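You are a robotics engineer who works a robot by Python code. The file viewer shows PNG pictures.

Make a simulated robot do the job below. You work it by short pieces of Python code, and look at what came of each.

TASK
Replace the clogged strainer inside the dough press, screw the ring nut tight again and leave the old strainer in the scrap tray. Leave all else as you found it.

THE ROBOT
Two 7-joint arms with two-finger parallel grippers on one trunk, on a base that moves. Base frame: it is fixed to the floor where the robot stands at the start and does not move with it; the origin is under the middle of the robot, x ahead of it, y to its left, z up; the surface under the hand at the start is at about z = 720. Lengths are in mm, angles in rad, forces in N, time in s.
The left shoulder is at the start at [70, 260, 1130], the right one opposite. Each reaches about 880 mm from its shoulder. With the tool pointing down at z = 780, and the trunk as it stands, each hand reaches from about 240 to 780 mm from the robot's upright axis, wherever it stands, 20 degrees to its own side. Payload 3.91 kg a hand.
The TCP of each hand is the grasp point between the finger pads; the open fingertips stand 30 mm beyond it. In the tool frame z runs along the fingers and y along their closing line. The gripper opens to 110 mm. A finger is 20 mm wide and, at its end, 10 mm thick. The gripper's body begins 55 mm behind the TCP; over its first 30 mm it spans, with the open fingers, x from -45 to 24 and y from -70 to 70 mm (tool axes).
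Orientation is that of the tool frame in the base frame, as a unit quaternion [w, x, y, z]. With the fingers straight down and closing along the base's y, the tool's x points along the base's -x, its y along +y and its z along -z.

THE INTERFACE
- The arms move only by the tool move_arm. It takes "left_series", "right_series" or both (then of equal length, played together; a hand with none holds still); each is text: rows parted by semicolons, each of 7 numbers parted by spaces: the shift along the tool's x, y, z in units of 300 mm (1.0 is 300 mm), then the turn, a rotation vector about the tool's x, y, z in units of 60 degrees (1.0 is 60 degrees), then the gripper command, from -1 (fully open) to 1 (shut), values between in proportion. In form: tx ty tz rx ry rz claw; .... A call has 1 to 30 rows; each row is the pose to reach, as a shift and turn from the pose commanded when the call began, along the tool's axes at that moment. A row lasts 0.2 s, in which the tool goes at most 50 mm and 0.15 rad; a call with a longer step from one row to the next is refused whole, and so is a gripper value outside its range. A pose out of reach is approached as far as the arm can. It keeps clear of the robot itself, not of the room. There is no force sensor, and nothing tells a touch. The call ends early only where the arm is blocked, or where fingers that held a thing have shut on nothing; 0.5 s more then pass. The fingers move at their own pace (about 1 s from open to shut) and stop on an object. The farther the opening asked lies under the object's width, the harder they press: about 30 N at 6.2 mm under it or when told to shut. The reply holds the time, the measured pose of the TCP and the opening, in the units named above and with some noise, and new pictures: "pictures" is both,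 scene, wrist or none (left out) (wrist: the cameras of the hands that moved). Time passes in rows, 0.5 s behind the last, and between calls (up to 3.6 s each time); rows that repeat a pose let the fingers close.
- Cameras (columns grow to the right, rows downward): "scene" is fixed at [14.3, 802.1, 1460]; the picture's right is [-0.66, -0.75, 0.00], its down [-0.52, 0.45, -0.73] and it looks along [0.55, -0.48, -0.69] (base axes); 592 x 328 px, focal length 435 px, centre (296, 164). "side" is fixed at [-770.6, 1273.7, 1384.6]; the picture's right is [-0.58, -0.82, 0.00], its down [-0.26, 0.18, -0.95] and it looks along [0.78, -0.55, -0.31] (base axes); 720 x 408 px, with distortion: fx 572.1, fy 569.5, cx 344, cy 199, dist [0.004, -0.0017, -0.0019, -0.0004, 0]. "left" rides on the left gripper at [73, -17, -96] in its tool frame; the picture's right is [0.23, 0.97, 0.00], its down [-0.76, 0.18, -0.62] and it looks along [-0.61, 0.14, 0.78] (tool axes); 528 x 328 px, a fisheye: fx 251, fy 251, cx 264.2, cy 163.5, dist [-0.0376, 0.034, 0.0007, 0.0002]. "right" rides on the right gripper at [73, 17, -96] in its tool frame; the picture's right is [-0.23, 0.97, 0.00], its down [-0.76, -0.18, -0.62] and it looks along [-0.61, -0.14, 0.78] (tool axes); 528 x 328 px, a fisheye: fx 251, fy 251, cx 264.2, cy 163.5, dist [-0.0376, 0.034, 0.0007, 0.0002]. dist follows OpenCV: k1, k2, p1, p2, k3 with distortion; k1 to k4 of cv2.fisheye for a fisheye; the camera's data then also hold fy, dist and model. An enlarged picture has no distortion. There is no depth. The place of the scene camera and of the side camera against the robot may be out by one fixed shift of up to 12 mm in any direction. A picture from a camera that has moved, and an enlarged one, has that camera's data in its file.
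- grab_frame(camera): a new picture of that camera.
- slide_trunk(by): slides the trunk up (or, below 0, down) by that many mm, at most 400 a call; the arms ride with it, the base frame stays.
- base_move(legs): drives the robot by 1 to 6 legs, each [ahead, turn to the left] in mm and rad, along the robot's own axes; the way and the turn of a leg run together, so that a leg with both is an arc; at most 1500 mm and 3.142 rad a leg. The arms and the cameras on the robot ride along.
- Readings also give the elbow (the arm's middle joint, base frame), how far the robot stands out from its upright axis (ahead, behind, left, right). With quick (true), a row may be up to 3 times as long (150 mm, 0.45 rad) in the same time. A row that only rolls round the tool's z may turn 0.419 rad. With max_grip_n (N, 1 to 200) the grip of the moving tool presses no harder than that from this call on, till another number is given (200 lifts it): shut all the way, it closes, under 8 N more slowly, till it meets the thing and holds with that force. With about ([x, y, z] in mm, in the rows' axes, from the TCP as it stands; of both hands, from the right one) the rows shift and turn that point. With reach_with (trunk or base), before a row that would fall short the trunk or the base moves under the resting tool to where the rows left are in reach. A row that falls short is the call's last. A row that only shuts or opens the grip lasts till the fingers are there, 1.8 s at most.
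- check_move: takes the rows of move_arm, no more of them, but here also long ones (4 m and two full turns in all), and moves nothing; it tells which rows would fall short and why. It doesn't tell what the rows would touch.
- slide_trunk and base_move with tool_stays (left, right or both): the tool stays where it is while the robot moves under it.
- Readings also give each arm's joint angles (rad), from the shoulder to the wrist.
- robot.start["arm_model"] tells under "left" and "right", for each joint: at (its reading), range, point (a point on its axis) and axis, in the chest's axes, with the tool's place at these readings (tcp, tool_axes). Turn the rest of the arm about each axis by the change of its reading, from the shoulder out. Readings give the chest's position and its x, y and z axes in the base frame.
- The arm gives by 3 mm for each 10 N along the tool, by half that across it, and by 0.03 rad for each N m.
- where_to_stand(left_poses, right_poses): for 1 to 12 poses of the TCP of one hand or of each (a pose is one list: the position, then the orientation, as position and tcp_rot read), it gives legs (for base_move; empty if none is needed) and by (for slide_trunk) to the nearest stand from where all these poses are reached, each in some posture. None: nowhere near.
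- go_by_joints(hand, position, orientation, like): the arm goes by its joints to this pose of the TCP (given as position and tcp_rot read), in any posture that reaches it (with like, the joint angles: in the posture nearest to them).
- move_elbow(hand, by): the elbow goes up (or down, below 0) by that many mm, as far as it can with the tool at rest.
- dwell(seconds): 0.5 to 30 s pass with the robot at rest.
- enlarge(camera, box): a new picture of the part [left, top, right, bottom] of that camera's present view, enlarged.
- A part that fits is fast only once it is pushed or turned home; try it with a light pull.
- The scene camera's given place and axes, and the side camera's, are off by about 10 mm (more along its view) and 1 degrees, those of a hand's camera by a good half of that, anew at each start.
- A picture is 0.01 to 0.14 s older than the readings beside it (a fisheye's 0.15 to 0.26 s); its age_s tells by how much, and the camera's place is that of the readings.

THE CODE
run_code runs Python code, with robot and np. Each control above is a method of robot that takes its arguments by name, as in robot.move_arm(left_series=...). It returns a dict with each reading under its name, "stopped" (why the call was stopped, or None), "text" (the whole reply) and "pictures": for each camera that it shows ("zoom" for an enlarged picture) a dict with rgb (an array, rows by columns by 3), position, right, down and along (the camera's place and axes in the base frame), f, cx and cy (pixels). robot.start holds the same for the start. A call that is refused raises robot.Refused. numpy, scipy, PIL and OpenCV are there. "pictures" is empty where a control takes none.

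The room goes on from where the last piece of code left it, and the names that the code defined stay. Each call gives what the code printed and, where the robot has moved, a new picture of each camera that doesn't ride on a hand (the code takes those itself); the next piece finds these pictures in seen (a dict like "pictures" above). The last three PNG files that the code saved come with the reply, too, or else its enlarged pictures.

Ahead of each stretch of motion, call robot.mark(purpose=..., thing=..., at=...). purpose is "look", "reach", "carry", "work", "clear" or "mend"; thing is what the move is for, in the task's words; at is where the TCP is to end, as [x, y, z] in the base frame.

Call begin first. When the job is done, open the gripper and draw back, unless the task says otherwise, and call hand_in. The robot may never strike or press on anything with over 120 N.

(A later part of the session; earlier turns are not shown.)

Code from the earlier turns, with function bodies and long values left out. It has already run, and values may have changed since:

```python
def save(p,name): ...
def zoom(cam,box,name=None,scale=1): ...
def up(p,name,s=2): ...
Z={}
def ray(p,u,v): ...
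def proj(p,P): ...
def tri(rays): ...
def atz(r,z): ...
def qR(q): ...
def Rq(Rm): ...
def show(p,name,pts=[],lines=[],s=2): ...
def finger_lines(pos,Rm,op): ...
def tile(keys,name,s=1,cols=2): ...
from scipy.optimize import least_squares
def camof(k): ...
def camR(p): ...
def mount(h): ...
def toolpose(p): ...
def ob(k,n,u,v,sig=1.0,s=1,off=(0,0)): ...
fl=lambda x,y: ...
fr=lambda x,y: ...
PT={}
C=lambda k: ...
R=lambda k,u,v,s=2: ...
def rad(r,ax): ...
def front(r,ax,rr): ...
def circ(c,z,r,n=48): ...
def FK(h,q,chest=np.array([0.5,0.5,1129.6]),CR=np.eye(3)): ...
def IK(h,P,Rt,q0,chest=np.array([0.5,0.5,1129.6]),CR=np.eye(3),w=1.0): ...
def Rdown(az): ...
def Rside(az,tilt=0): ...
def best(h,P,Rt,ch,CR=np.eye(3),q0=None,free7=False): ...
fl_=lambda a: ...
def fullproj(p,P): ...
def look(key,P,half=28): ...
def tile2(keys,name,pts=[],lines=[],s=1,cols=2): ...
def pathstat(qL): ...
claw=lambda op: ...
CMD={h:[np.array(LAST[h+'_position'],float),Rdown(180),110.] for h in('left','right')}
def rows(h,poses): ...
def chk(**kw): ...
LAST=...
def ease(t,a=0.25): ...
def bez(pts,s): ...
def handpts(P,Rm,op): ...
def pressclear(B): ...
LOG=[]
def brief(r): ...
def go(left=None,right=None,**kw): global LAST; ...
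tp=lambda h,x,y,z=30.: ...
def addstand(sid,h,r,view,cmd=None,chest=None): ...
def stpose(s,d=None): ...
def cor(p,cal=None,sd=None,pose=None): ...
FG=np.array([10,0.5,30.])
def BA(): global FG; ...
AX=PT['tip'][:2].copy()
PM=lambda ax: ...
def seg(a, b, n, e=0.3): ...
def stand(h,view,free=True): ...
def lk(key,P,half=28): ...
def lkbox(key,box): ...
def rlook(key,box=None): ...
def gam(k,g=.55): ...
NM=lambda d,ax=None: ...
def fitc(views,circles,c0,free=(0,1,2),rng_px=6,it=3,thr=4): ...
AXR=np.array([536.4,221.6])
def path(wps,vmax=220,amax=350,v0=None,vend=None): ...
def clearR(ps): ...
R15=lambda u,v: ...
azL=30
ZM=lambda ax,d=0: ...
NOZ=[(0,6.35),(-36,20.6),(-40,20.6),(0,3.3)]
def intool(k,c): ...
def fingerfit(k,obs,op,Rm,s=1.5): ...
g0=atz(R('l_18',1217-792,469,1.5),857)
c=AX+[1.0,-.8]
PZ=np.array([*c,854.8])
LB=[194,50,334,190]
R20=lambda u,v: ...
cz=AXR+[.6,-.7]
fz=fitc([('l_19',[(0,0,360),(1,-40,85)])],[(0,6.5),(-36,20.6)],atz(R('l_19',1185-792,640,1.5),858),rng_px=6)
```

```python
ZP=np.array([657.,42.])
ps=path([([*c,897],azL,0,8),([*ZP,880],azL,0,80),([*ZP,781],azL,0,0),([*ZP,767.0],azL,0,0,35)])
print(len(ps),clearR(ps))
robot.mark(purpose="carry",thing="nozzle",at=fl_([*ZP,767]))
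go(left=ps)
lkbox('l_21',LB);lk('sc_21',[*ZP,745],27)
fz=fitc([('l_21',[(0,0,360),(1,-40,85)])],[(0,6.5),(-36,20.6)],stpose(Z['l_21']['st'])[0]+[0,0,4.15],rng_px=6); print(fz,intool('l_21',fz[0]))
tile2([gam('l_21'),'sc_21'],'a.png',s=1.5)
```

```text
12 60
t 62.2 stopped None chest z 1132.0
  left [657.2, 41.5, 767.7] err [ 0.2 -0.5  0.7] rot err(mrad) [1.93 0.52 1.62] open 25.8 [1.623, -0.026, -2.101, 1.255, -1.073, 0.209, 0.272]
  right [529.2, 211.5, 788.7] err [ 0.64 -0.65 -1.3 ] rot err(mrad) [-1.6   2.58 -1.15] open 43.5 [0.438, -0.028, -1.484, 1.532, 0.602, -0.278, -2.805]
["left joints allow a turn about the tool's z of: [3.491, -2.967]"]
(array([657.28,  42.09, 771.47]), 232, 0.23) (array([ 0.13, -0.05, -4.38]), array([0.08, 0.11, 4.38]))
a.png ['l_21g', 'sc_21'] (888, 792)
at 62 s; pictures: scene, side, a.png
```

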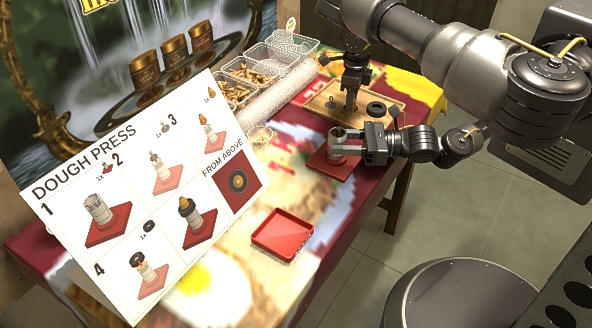

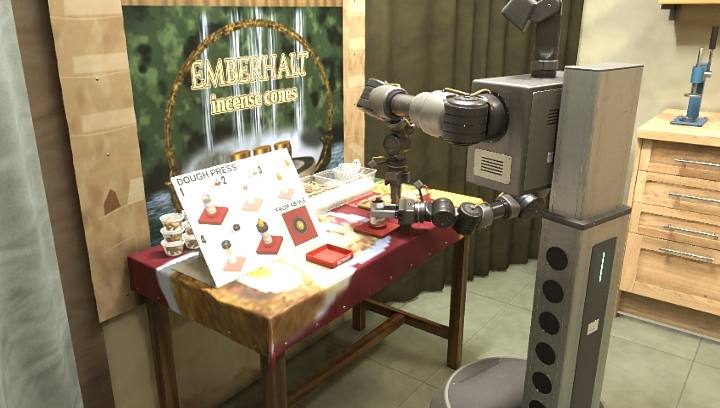

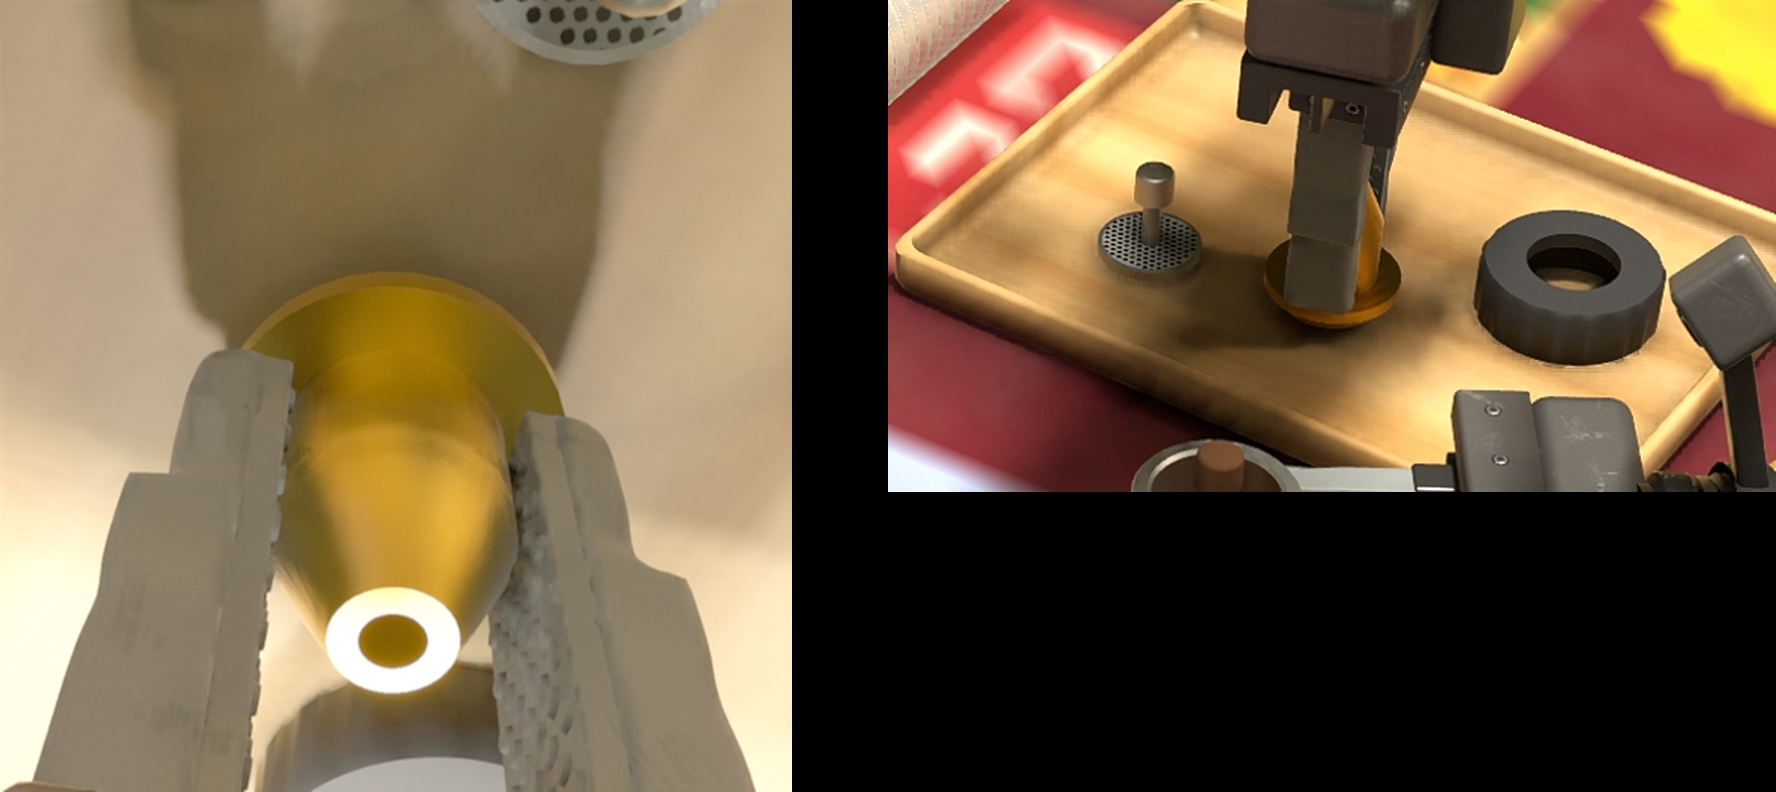

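```python
lk('l_21s',PT['disc']+[0,0,10],45)
STR=[(0,16.35),(26.3,5.0)]
fs=fitc([('l_21s',[(0,0,360)])],STR,PT['disc'],rng_px=16,it=4); print(fs,intool('l_21s',fs[0]))
fsc=fitc([('sc_21',[(0,30,60),(0,170,330)])],[(0,20.6)],[*ZP,736],free=(2,),rng_px=6); print(fsc)
print(fitc([('sc_21',[(0,0,360)])],STR,PT['disc'],free=(2,),rng_px=4))
tile2([gam('l_21s'),'sc_21'],'a.png',lines=[circ(fs[0],fs[0][2],16.35),circ(fs[0],fs[0][2]+26.3,5),circ(ZP,fsc[0][2],20.6)],s=1.5)
```

```text
(array([713.1 ,  65.25, 724.45]), 177, 0.24) (array([60.07,  7.71, 42.63]), array([ 55.9 ,  23.27, -42.64]))
(array([657.  ,  42.  , 736.78]), 70, 0.5)
(array([712.68,  66.39, 729.13]), 153, 0.25)
a.png ['l_21sg', 'sc_21'] (888, 792)
at 62 s; pictures: a.png
```

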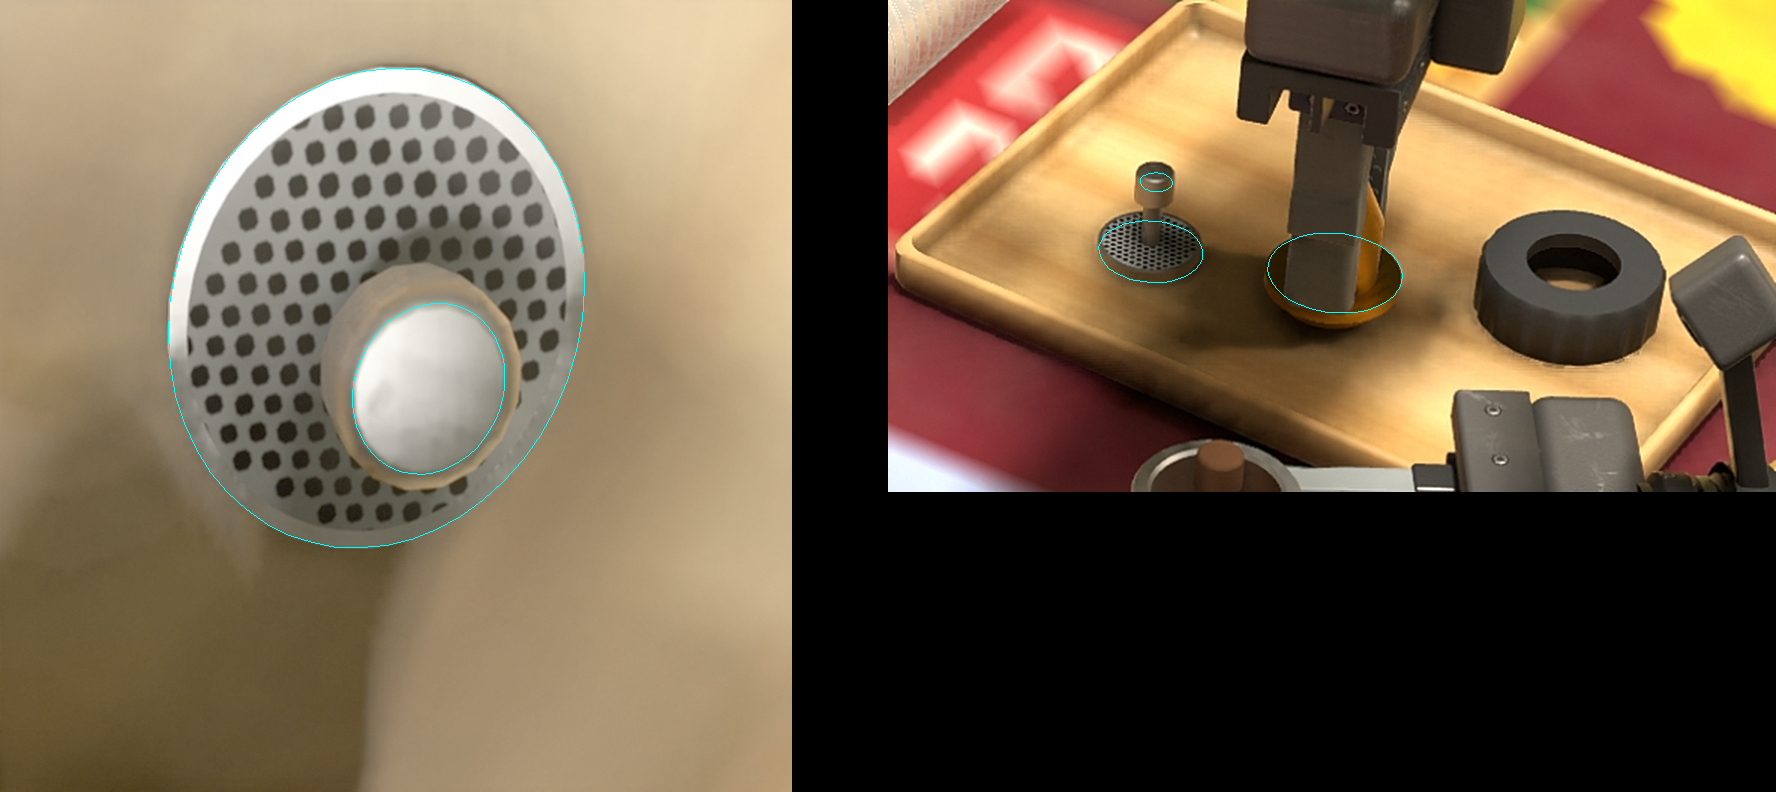

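```python
p=np.array([*ZP,765.8])
robot.mark(purpose="clear",thing="nozzle",at=fl_(p))
go(left=[(p,Rdown(azL),0),(p,Rdown(azL),42)])
lkbox('l_22',LB)
NOZ2=[(0,6.5),(-36,20.6)]
fz=fitc([('l_22',[(0,0,360),(1,-60,100)])],NOZ2,stpose(Z['l_22']['st'])[0]+[0,0,4.15],rng_px=6); print(fz,intool('l_22',fz[0]))
c=AX+[.8,-.6]
ps=path([([*ZP,806],azL,42,0,130),([*ZP,875],azL,40,65),([*c,897],azL,30,22),([*c,868],azL,30,0),([*c,852],azL,28,0,60)]); print(len(ps),clearR(ps))
robot.mark(purpose="reach",thing="clogged strainer",at=fl_([*c,852]))
go(left=ps)
rlook('r_23');lkbox('l_23',LB);lk('sc_23',[*ZP,745],27)
tile2([gam('r_23'),gam('l_23')],'a.png',s=1.5,lines=[circ(AX,820,18),circ(AX,833,5)]);tile2([gam('l_22'),'sc_23'],'b.png',s=1.5)
```

```text
t 63.0 stopped None chest z 1132.0
  left [657.5, 43.2, 767.1] err [0.5 1.2 1.3] rot err(mrad) [1.93 0.52 1.62] open 41.5 [1.621, -0.028, -2.103, 1.255, -1.073, 0.208, 0.272]
  right [529.2, 211.5, 788.7] err [ 0.64 -0.65 -1.3 ] rot err(mrad) [-6.62  2.01 -2.44] open 43.5 [0.438, -0.028, -1.484, 1.532, 0.602, -0.278, -2.805]
["left joints allow a turn about the tool's z of: [3.491, -2.967]"]
(array([656.92,  42.36, 768.88]), 251, 0.23) (array([ 0.22, -0.09, -2.7 ]), array([0.15, 0.18, 2.7 ]))
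12 22
t 65.8 stopped None chest z 1129.0
  left [537.9, 220.5, 851.3] err [ 0.51  0.03 -0.7 ] rot err(mrad) [-2.83 -4.9  -0.31] open 28.5 [1.84, 0.552, -2.025, 2.119, -1.187, 0.04, 0.475]
  right [529.2, 211.5, 788.7] err [ 0.64 -0.65 -1.3 ] rot err(mrad) [-2.17  1.29 -0.58] open 43.5 [0.44, -0.026, -1.484, 1.539, 0.6, -0.284, -2.806]
["left joints allow a turn about the tool's z of: [3.491, -2.443]"]
a.png ['r_23g', 'l_23g'] (792, 792)
b.png ['l_22g', 'sc_23'] (888, 792)
at 66 s; pictures: scene, side, a.png, b.png
```

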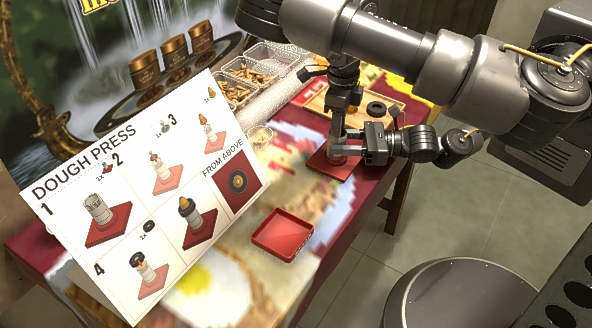

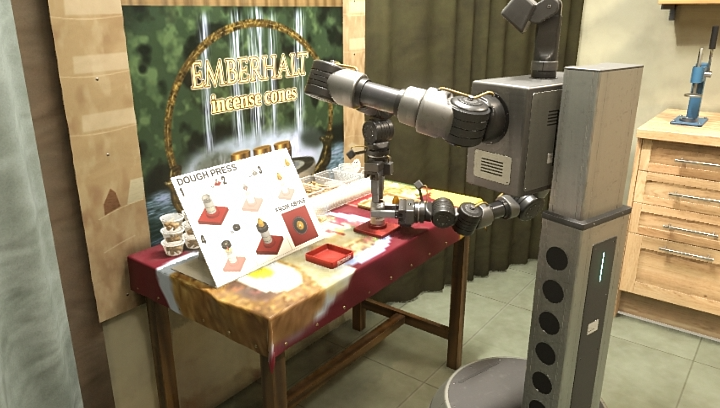

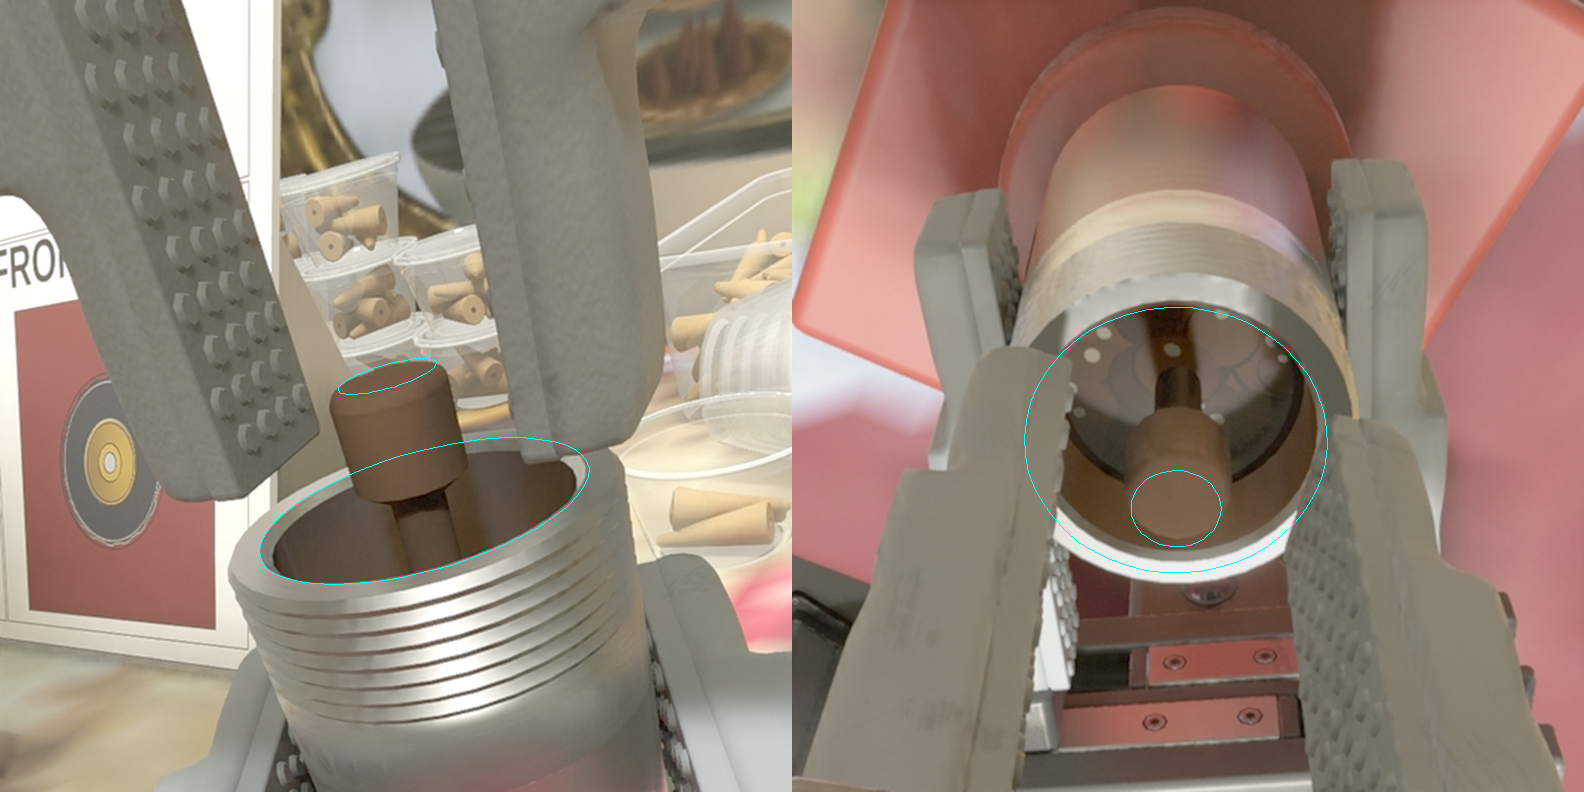

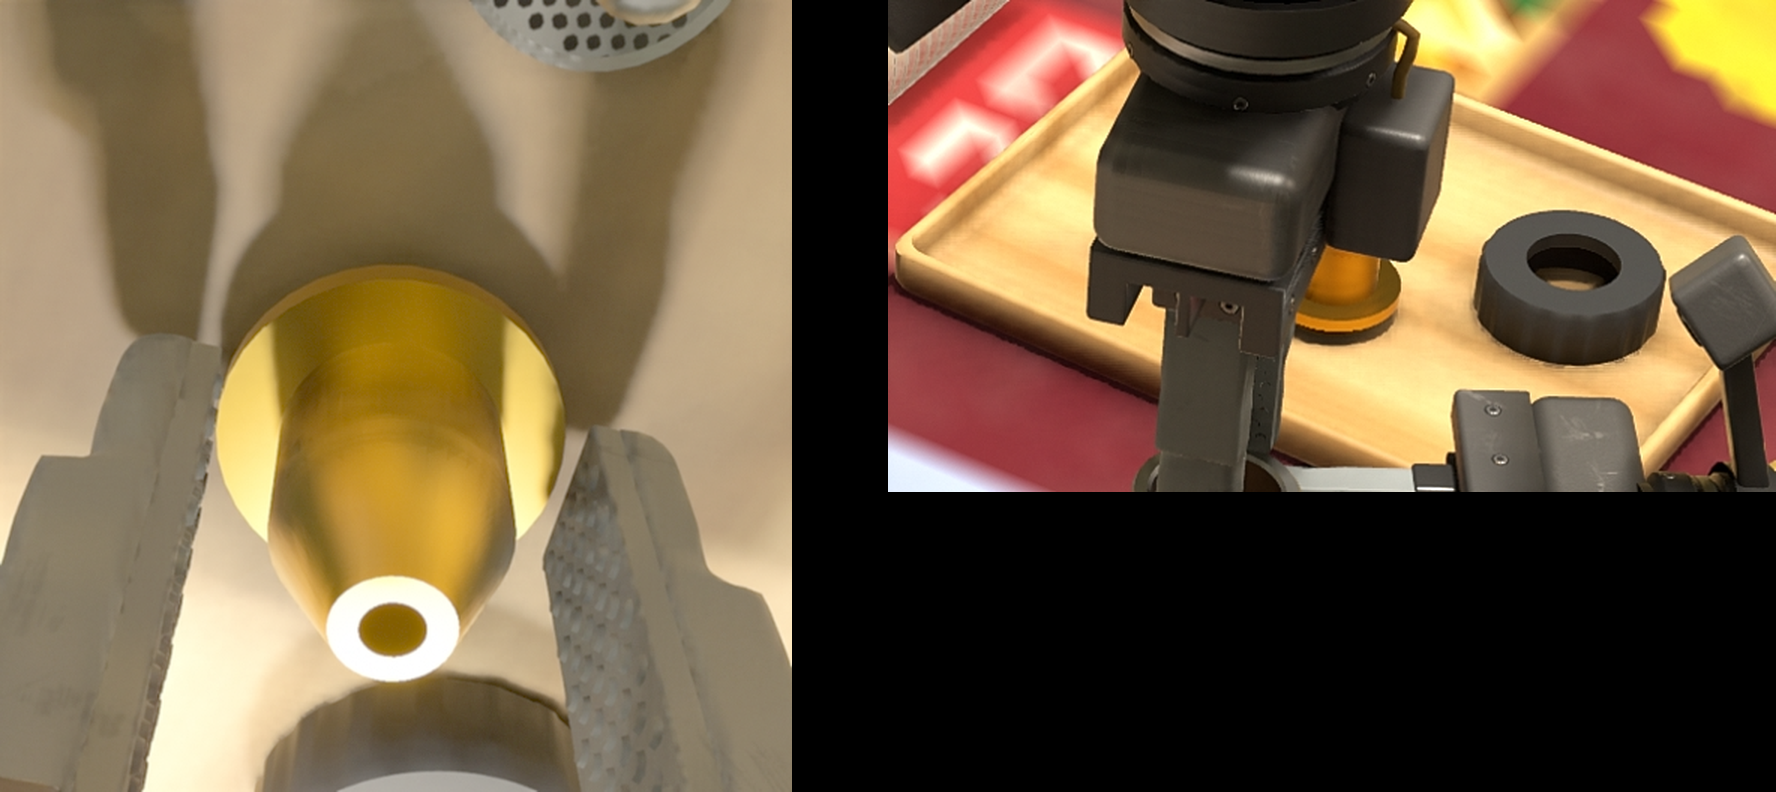

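```python
rlook('r_24');lkbox('l_24',LB)
print(Z['r_23']['age_s'],Z['l_23']['age_s'],Z['r_24']['age_s'],Z['l_24']['age_s'])
tile2([gam('r_24'),gam('l_24')],'a.png',s=1.5,lines=[circ(AX,820,18),circ(AX,833,5)]+finger_lines(CMD['left'][0],CMD['left'][1],29.5))
```

```text
0.235 0.17 0.235 0.17
a.png ['r_24g', 'l_24g'] (792, 792)
at 66 s; pictures: a.png
```

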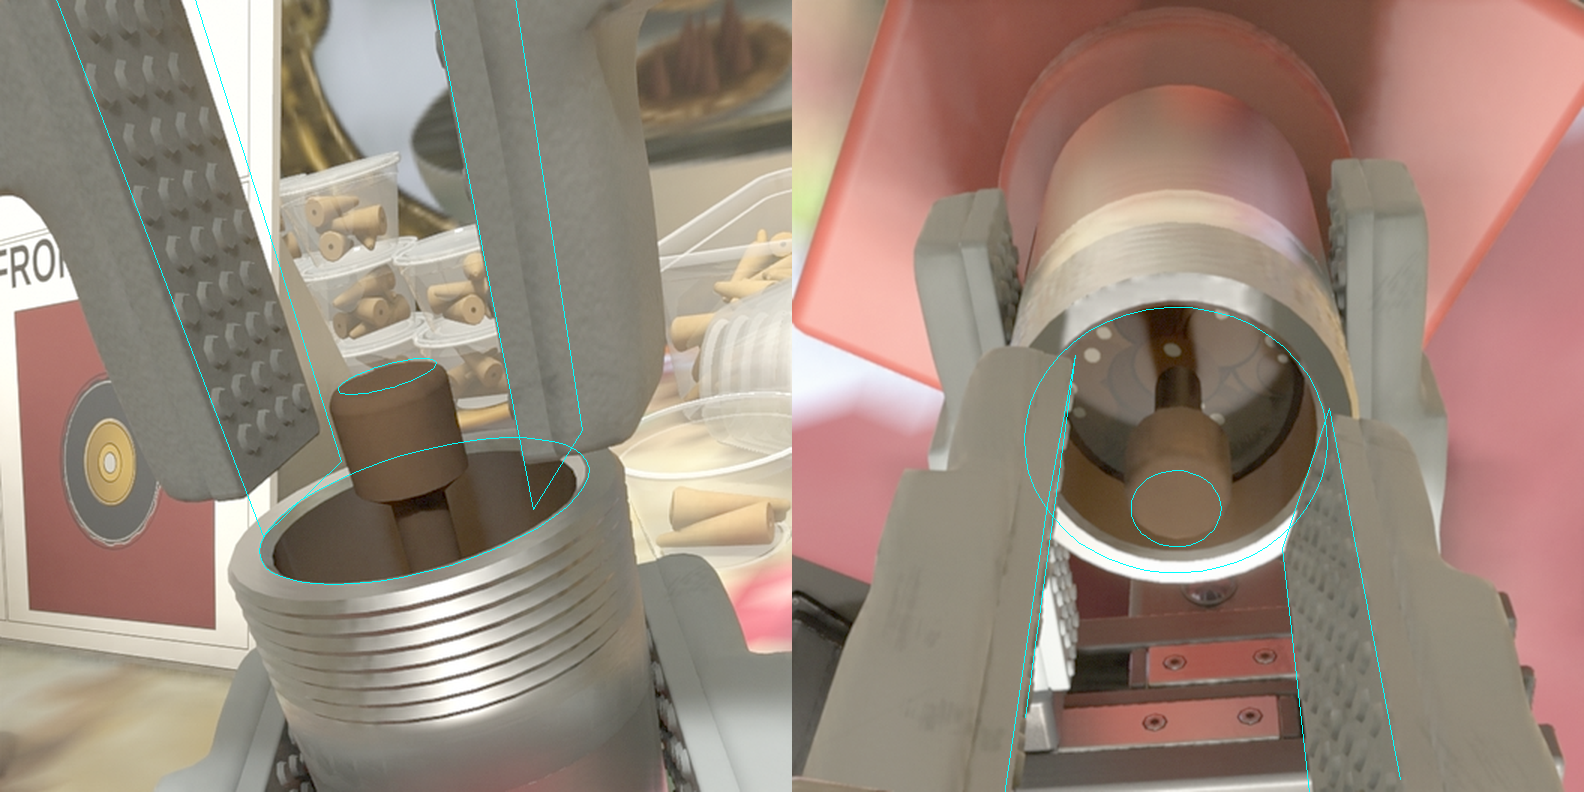

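```python
def settle():
    global LAST
    LAST=robot.dwell(seconds=0.5); brief(LAST)
settle()
rlook('r_24');lkbox('l_24',LB)
tile2([gam('r_24'),gam('l_24')],'a.png',s=1.5,lines=[circ(AX,820,18),circ(AX,833,5)]+finger_lines(CMD['left'][0],CMD['left'][1],29.5))
```

```text
t 66.3 stopped None chest z 1129.0
  left [537.7, 220.5, 851.5] err [ 0.31  0.03 -0.5 ] rot err(mrad) [-2.83 -4.9  -0.31] open 28.5 [1.84, 0.552, -2.025, 2.119, -1.187, 0.04, 0.476]
  right [529.2, 211.5, 788.7] err [ 0.64 -0.65 -1.3 ] rot err(mrad) [-2.17  1.29 -0.58] open 43.5 [0.44, -0.026, -1.484, 1.539, 0.6, -0.284, -2.806]
a.png ['r_24g', 'l_24g'] (792, 792)
at 66 s; pictures: scene, side, a.png
```

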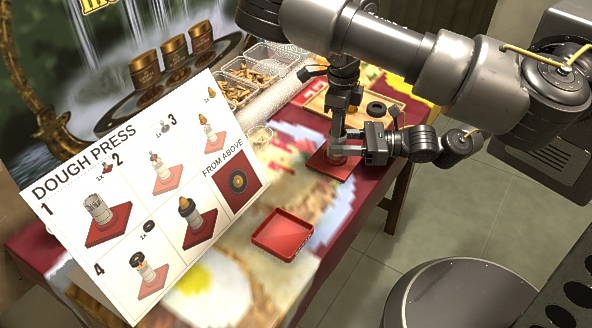

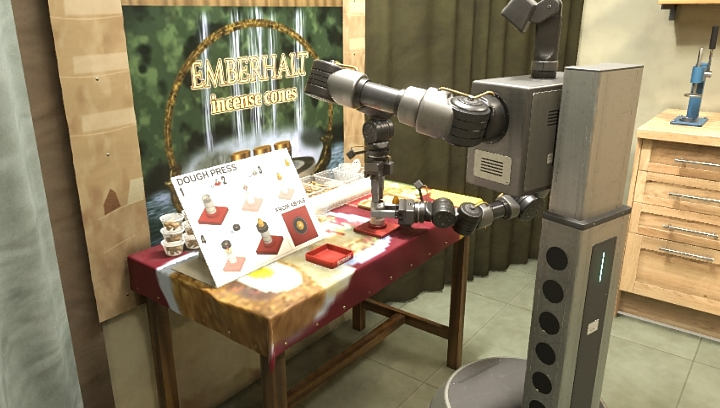

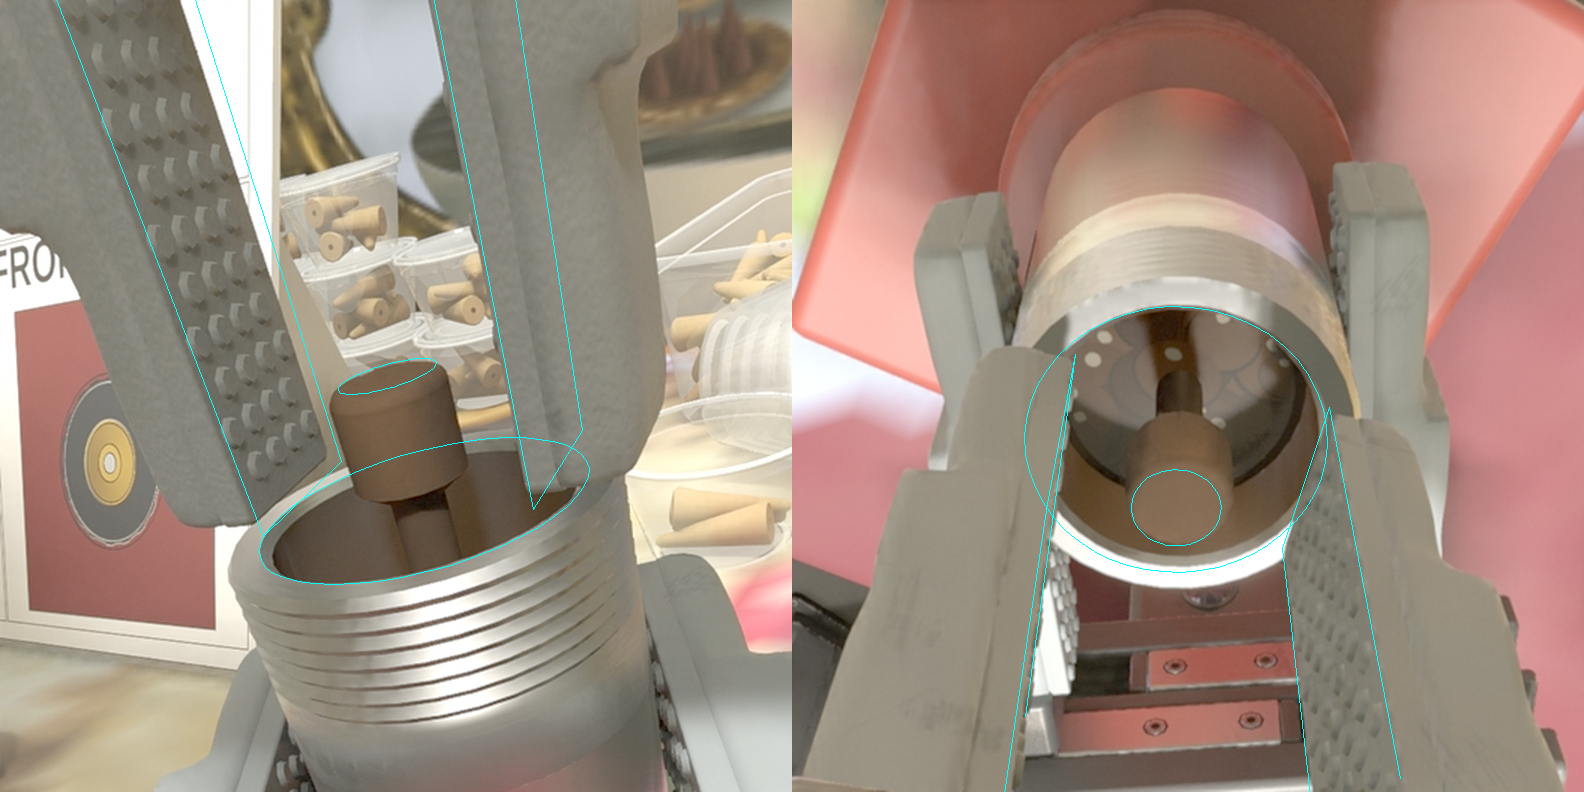

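```python
fb=fitc([('l_24',[(0,-45,70),(1,165,255)])],[(0,18.0),(0,20.6)],[*AX,819],rng_px=5); print(fb,intool('l_24',fb[0]))
kt=atz(R('l_24',1180-792,509,1.5),831.7); t,w=intool('l_24',kt); print('knob in tool',t)
d=CMD['left'][1]@np.array([0,np.clip(t[1],-1,1),0]); p=CMD['left'][0]+d
robot.mark(purpose="reach",thing="clogged strainer",at=fl_(p))
go(left=[(p,Rdown(azL),20),(p,Rdown(azL),0)])
rlook('r_25');lkbox('l_25',LB)
if 9<LAST['left_opening']<14:
    c=p[:2]
    robot.mark(purpose="carry",thing="clogged strainer",at=fl_([*c,884]))
    go(left=path([([*c,871],azL,0,0,30),([*c,884],azL,0,0,60)]))
    rlook('r_26');lkbox('l_26',LB)
    tile2([gam('r_25'),gam('l_25'),gam('r_26'),gam('l_26')],'a.png',s=1.5)
lk('sc_scrap',[446,463,735],30);lk('si_scrap',[446,463,735],33)
tile2(['sc_scrap','si_scrap'],'b.png',s=2,cols=1,pts=[[446,463,723]])
```

```text
(array([536.99, 221.03, 820.28]), 93, 0.24) (array([ 0.11, -0.69, 32.37]), array([ -0.31,   0.53, -32.37]))
knob in tool [-1.01 -0.29 20.95]
t 67.3 stopped None chest z 1129.0
  left [537.9, 220.7, 851.5] err [ 0.65 -0.02 -0.5 ] rot err(mrad) [-2.83 -4.9  -0.31] open 11.1 [1.84, 0.552, -2.025, 2.119, -1.187, 0.04, 0.473]
  right [529.2, 211.5, 788.7] err [ 0.64 -0.65 -1.3 ] rot err(mrad) [-4.76  1.29 -0.58] open 43.5 [0.44, -0.026, -1.484, 1.539, 0.6, -0.284, -2.806]
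["left joints allow a turn about the tool's z of: [3.491, -2.443]"]
t 68.7 stopped stopped in row 5 (left hand): the held thing left the tool; the commanded pose is now the measured one chest z 1129.0
  left [538.3, 220.2, 883.3] err [ 1.05 -0.52 -0.7 ] rot err(mrad) [-2.83 -4.9  -0.31] open 0.0 [1.902, 0.562, -1.991, 2.14, -1.218, 0.11, 0.49]
  right [529.2, 211.5, 788.7] err [ 0.64 -0.65 -1.3 ] rot err(mrad) [-4.76  1.29 -0.58] open 43.5 [0.44, -0.026, -1.484, 1.539, 0.6, -0.284, -2.806]
["left joints allow a turn about the tool's z of: [3.491, -2.443]", 'stopped in row 5 (left hand): the held thing left the tool; the commanded pose is now the measured one']
a.png ['r_25g', 'l_25g', 'r_26g', 'l_26g'] (792, 792)
b.png ['sc_scrap', 'si_scrap'] (1440, 822)
at 69 s; pictures: scene, side, a.png, b.png
```

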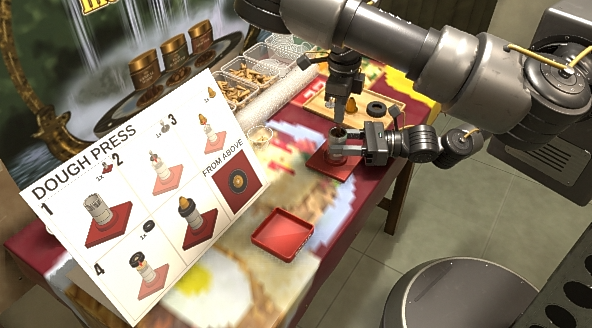

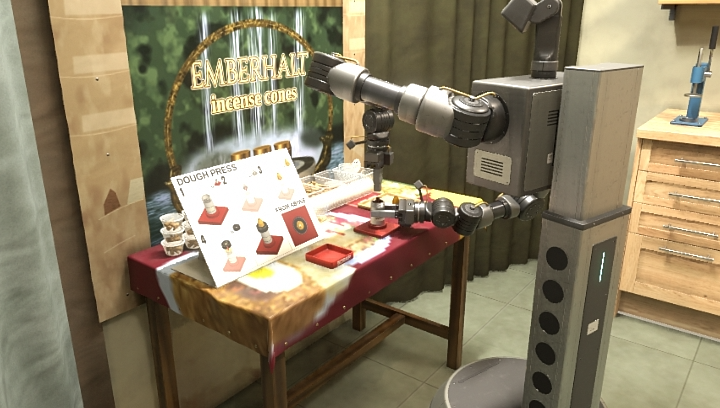

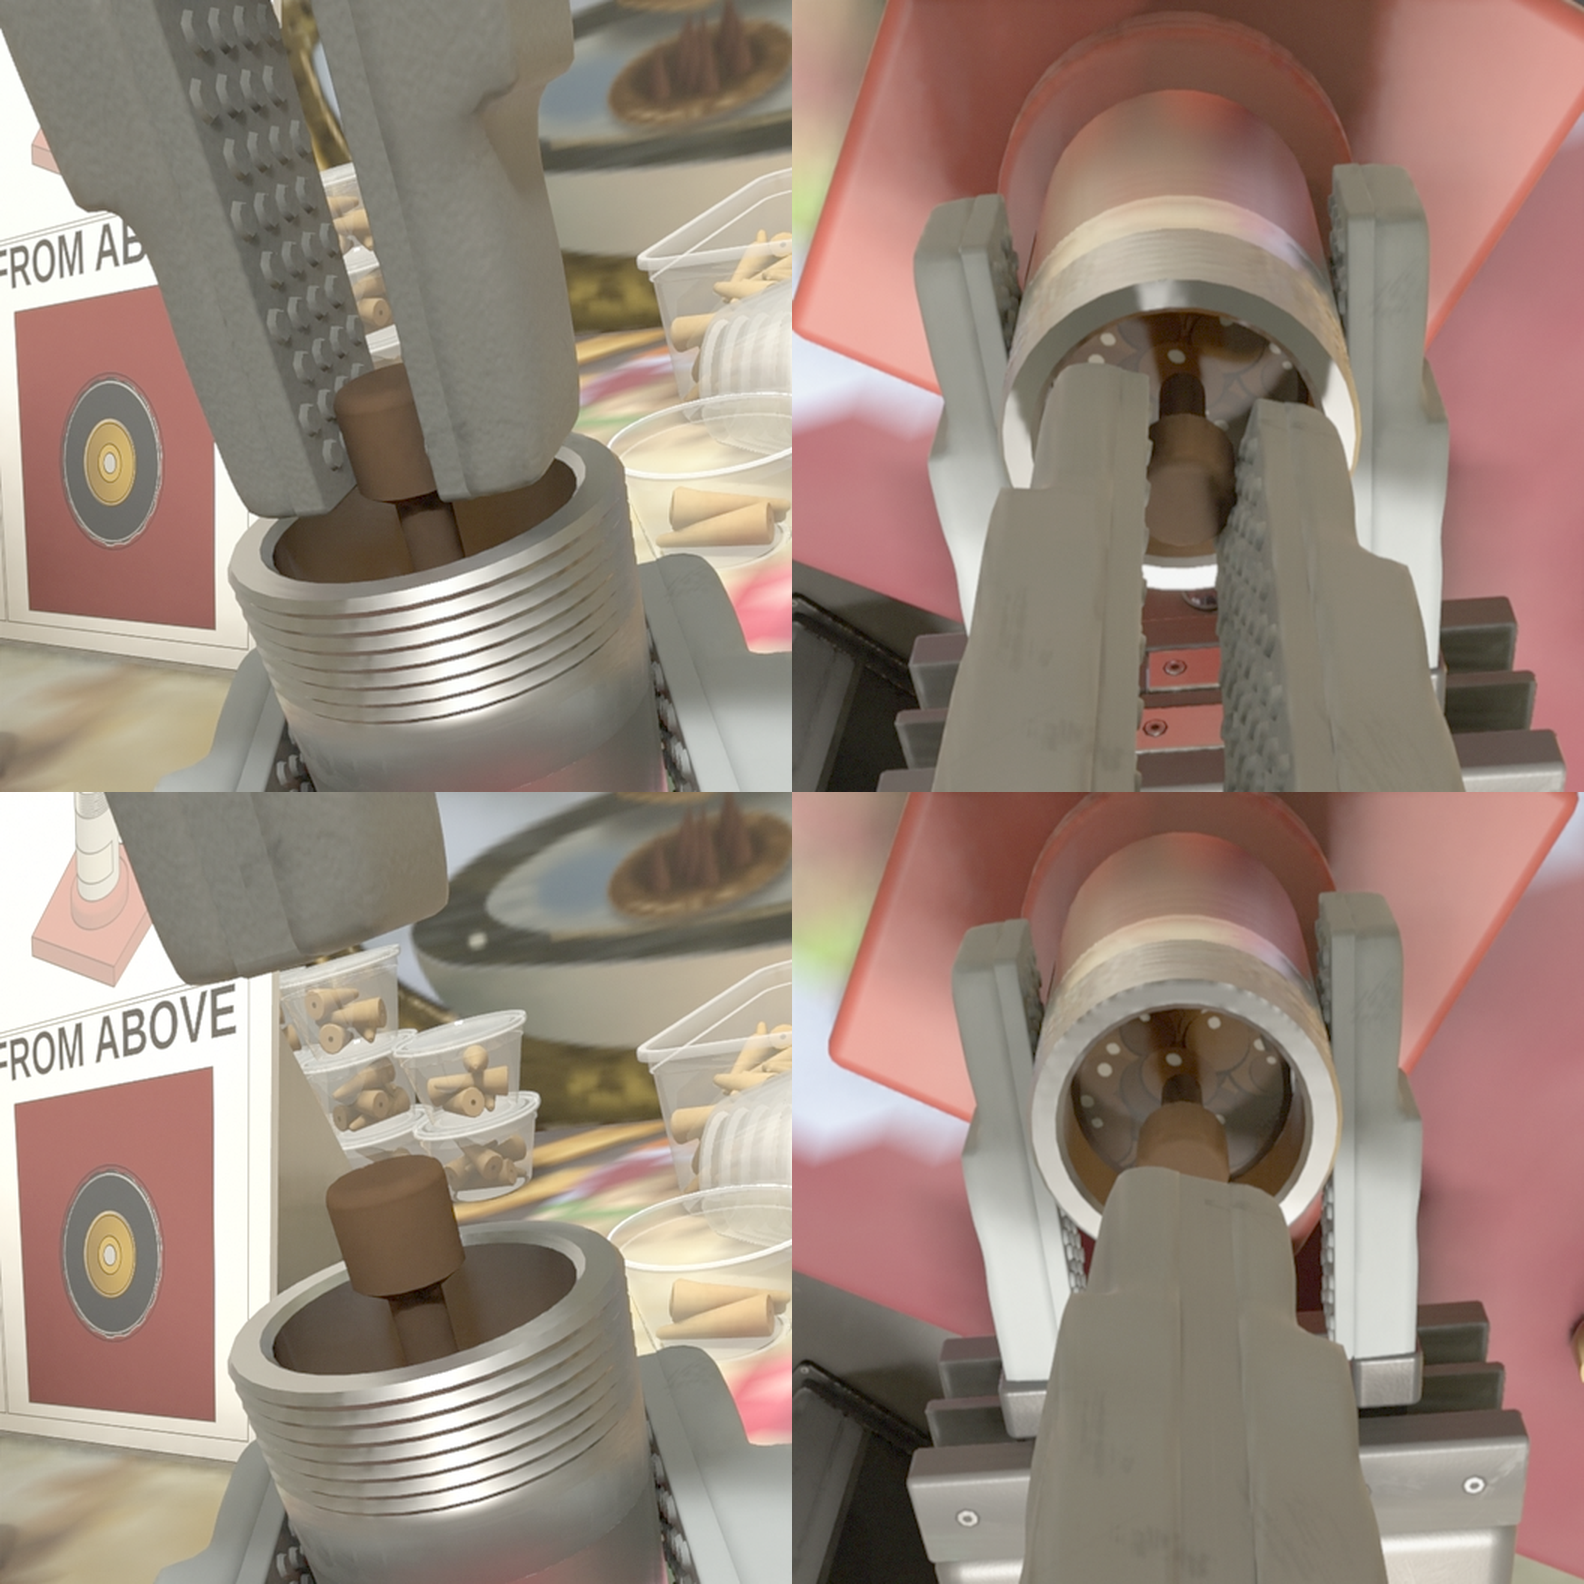

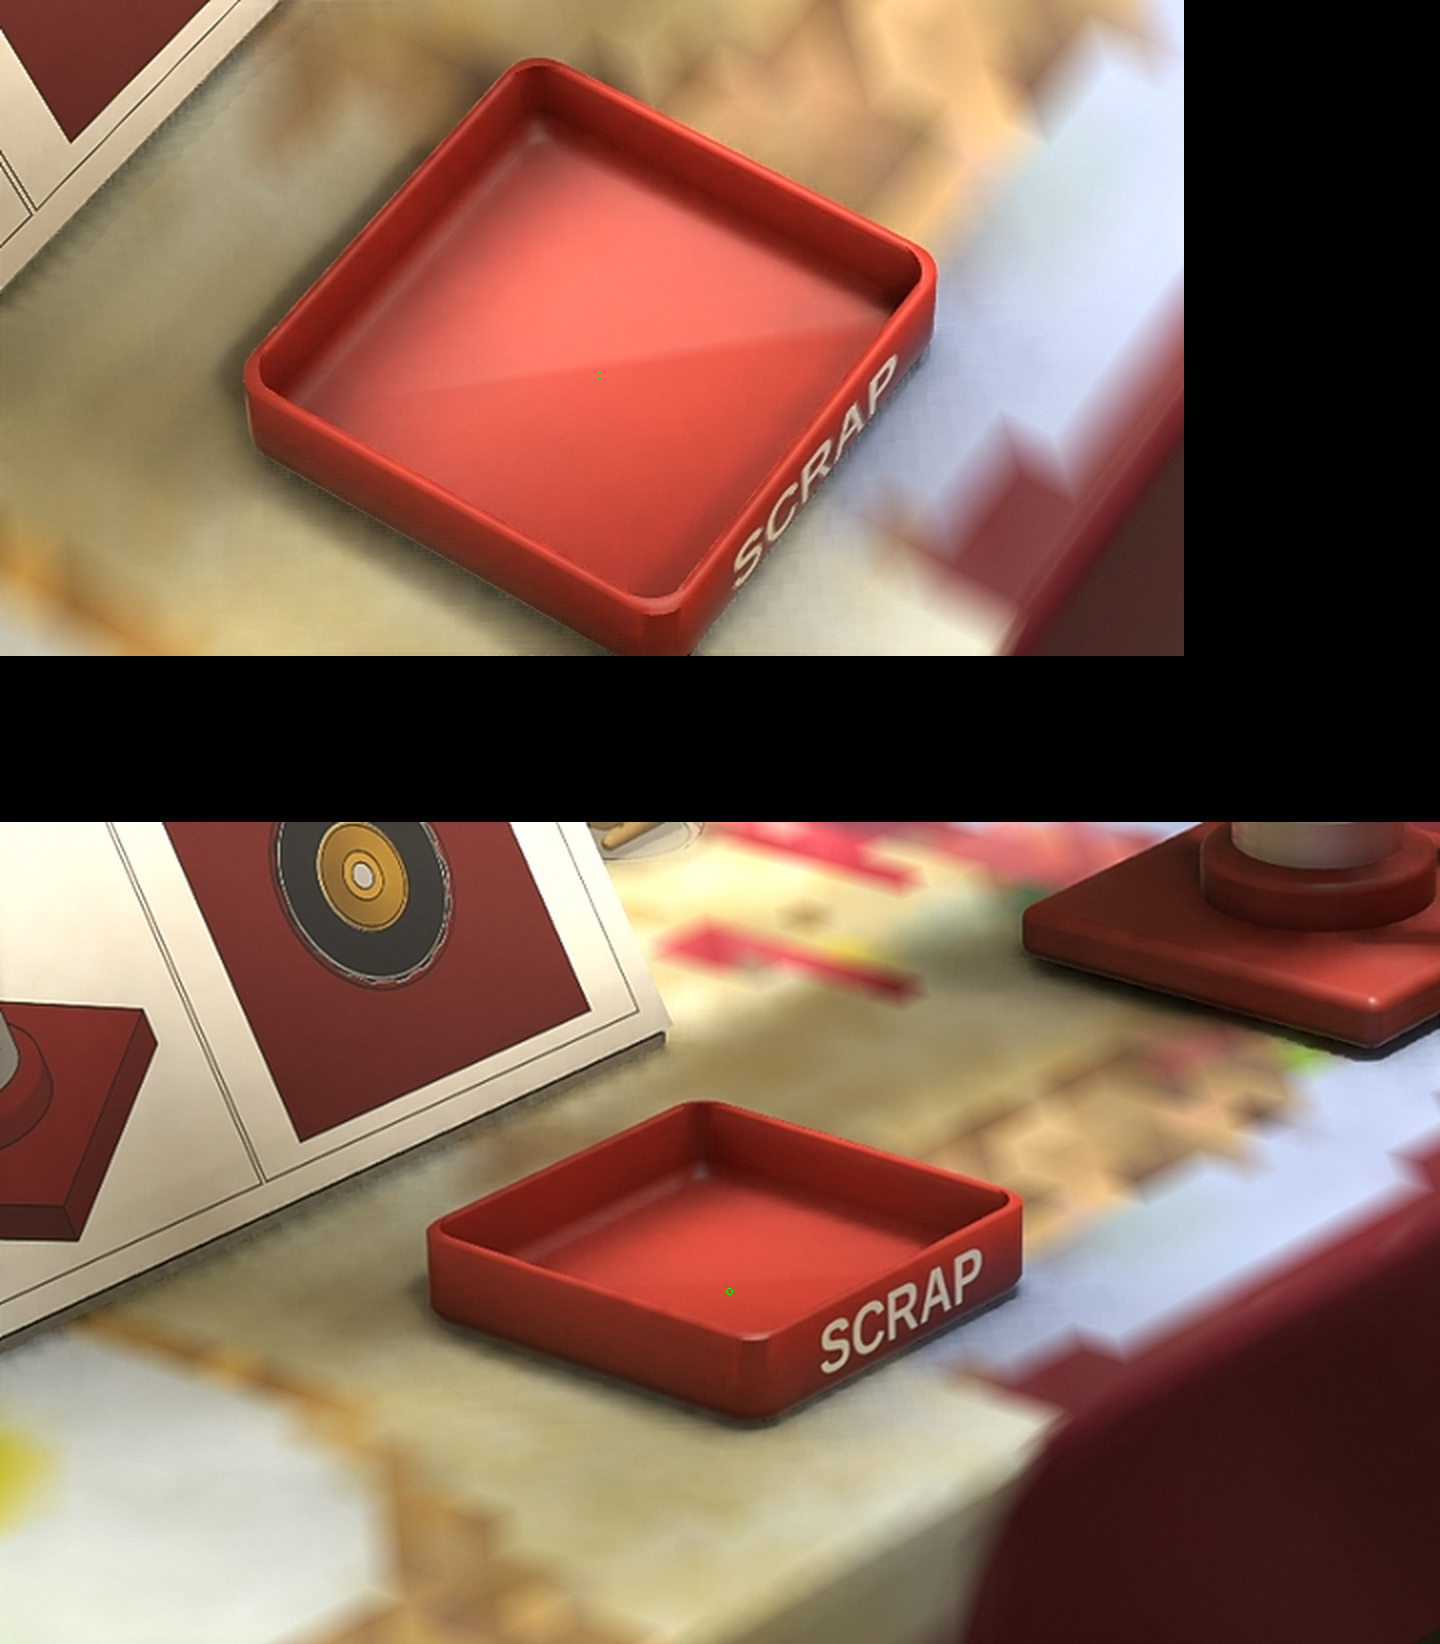

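```python
fb=fitc([('l_26',[(0,-150,130)])],[(0,18.0)],[*AX,820],rng_px=5); print(fb,intool('l_26',fb[0]))
lkbox('l_26z',[229,80,299,150]); rlook('r_26z',[205,50,295,125]); lk('sc_26',[*AX,825],27)
BAR=[(0,18.0),(0,20.5),(-1.3,16.75)]
fb=fitc([('l_26z',[(0,-150,130),(2,-150,130)])],BAR,[*AX,820],rng_px=8); print(fb,intool('l_26z',fb[0]))
fr_=fitc([('r_26z',[(0,0,360),(2,-60,20),(2,80,150)])],BAR,[*AX,820],rng_px=8); print(fr_)
tile2([gam('l_26z'),gam('r_26z')],'a.png',s=1.8)
tile2([gam('l_26z'),gam('r_26z')],'b.png',s=1.5,lines=[circ(fb[0],fb[0][2]+d_,r_) for d_,r_ in BAR])
tile2([gam('sc_26')],'c.png',s=2)
print(stpose(Z['l_26']['st'])[0], FK('left',LAST['left_joint angles'],np.array([91,0,1130]))[0])
for r_,c_ in LOG[-9:]: print(c_['left'][0],FK('left',r_['left_joint angles'],np.array([91,0,1130]))[0]-c_['left'][0],np.array(r_['left_position'])-c_['left'][0])
```

```text
(array([536.56, 219.31, 818.53]), 106, 0.03) (array([-1.28,  0.43, 65.53]), array([ -1.  ,  -1.24, -65.53]))
(array([536.05, 220.27, 818.16]), 89, 0.68) (array([-1.25, -0.65, 65.9 ]), array([ -1.51,  -0.28, -65.9 ]))
(array([537.18, 222.27, 819.6 ]), 156, 0.47)
a.png ['l_26zg', 'r_26zg'] (950, 950)
b.png ['l_26zg', 'r_26zg'] (792, 792)
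c.png ['sc_26g'] (1184, 656)
[537.56 220.55 884.06] [537.04 220.28 884.67]
[609.  -10.  757.6] [-1.32 -1.35  1.86] [-1.2 -1.  -1.2]
[536.59 221.07 856.5 ] [-1.54  0.26 -0.35] [0.91 0.43 1.1 ]
[537.59 220.27 854.8 ] [-1.27  0.22 -0.39] [-0.09  0.53  0.3 ]
[537.59 220.27 888.  ] [-1.75 -0.33 -1.4 ] [-0.49  1.43 -0.5 ]
[657.  42. 767.] [-0.41  0.08 -0.15] [ 0.2 -0.5  0.7]
[657.   42.  765.8] [-1.34 -0.05 -0.37] [0.5 1.2 1.3]
[537.39 220.47 852.  ] [-0.78  0.27  2.03] [ 0.51  0.03 -0.7 ]
[537.25 220.72 852.  ] [-0.63  0.02  2.03] [ 0.65 -0.02 -0.5 ]
[537.25 220.72 884.  ] [-0.21 -0.44  0.67] [ 1.05 -0.52 -0.7 ]
at 69 s; pictures: a.png, b.png, c.png
```

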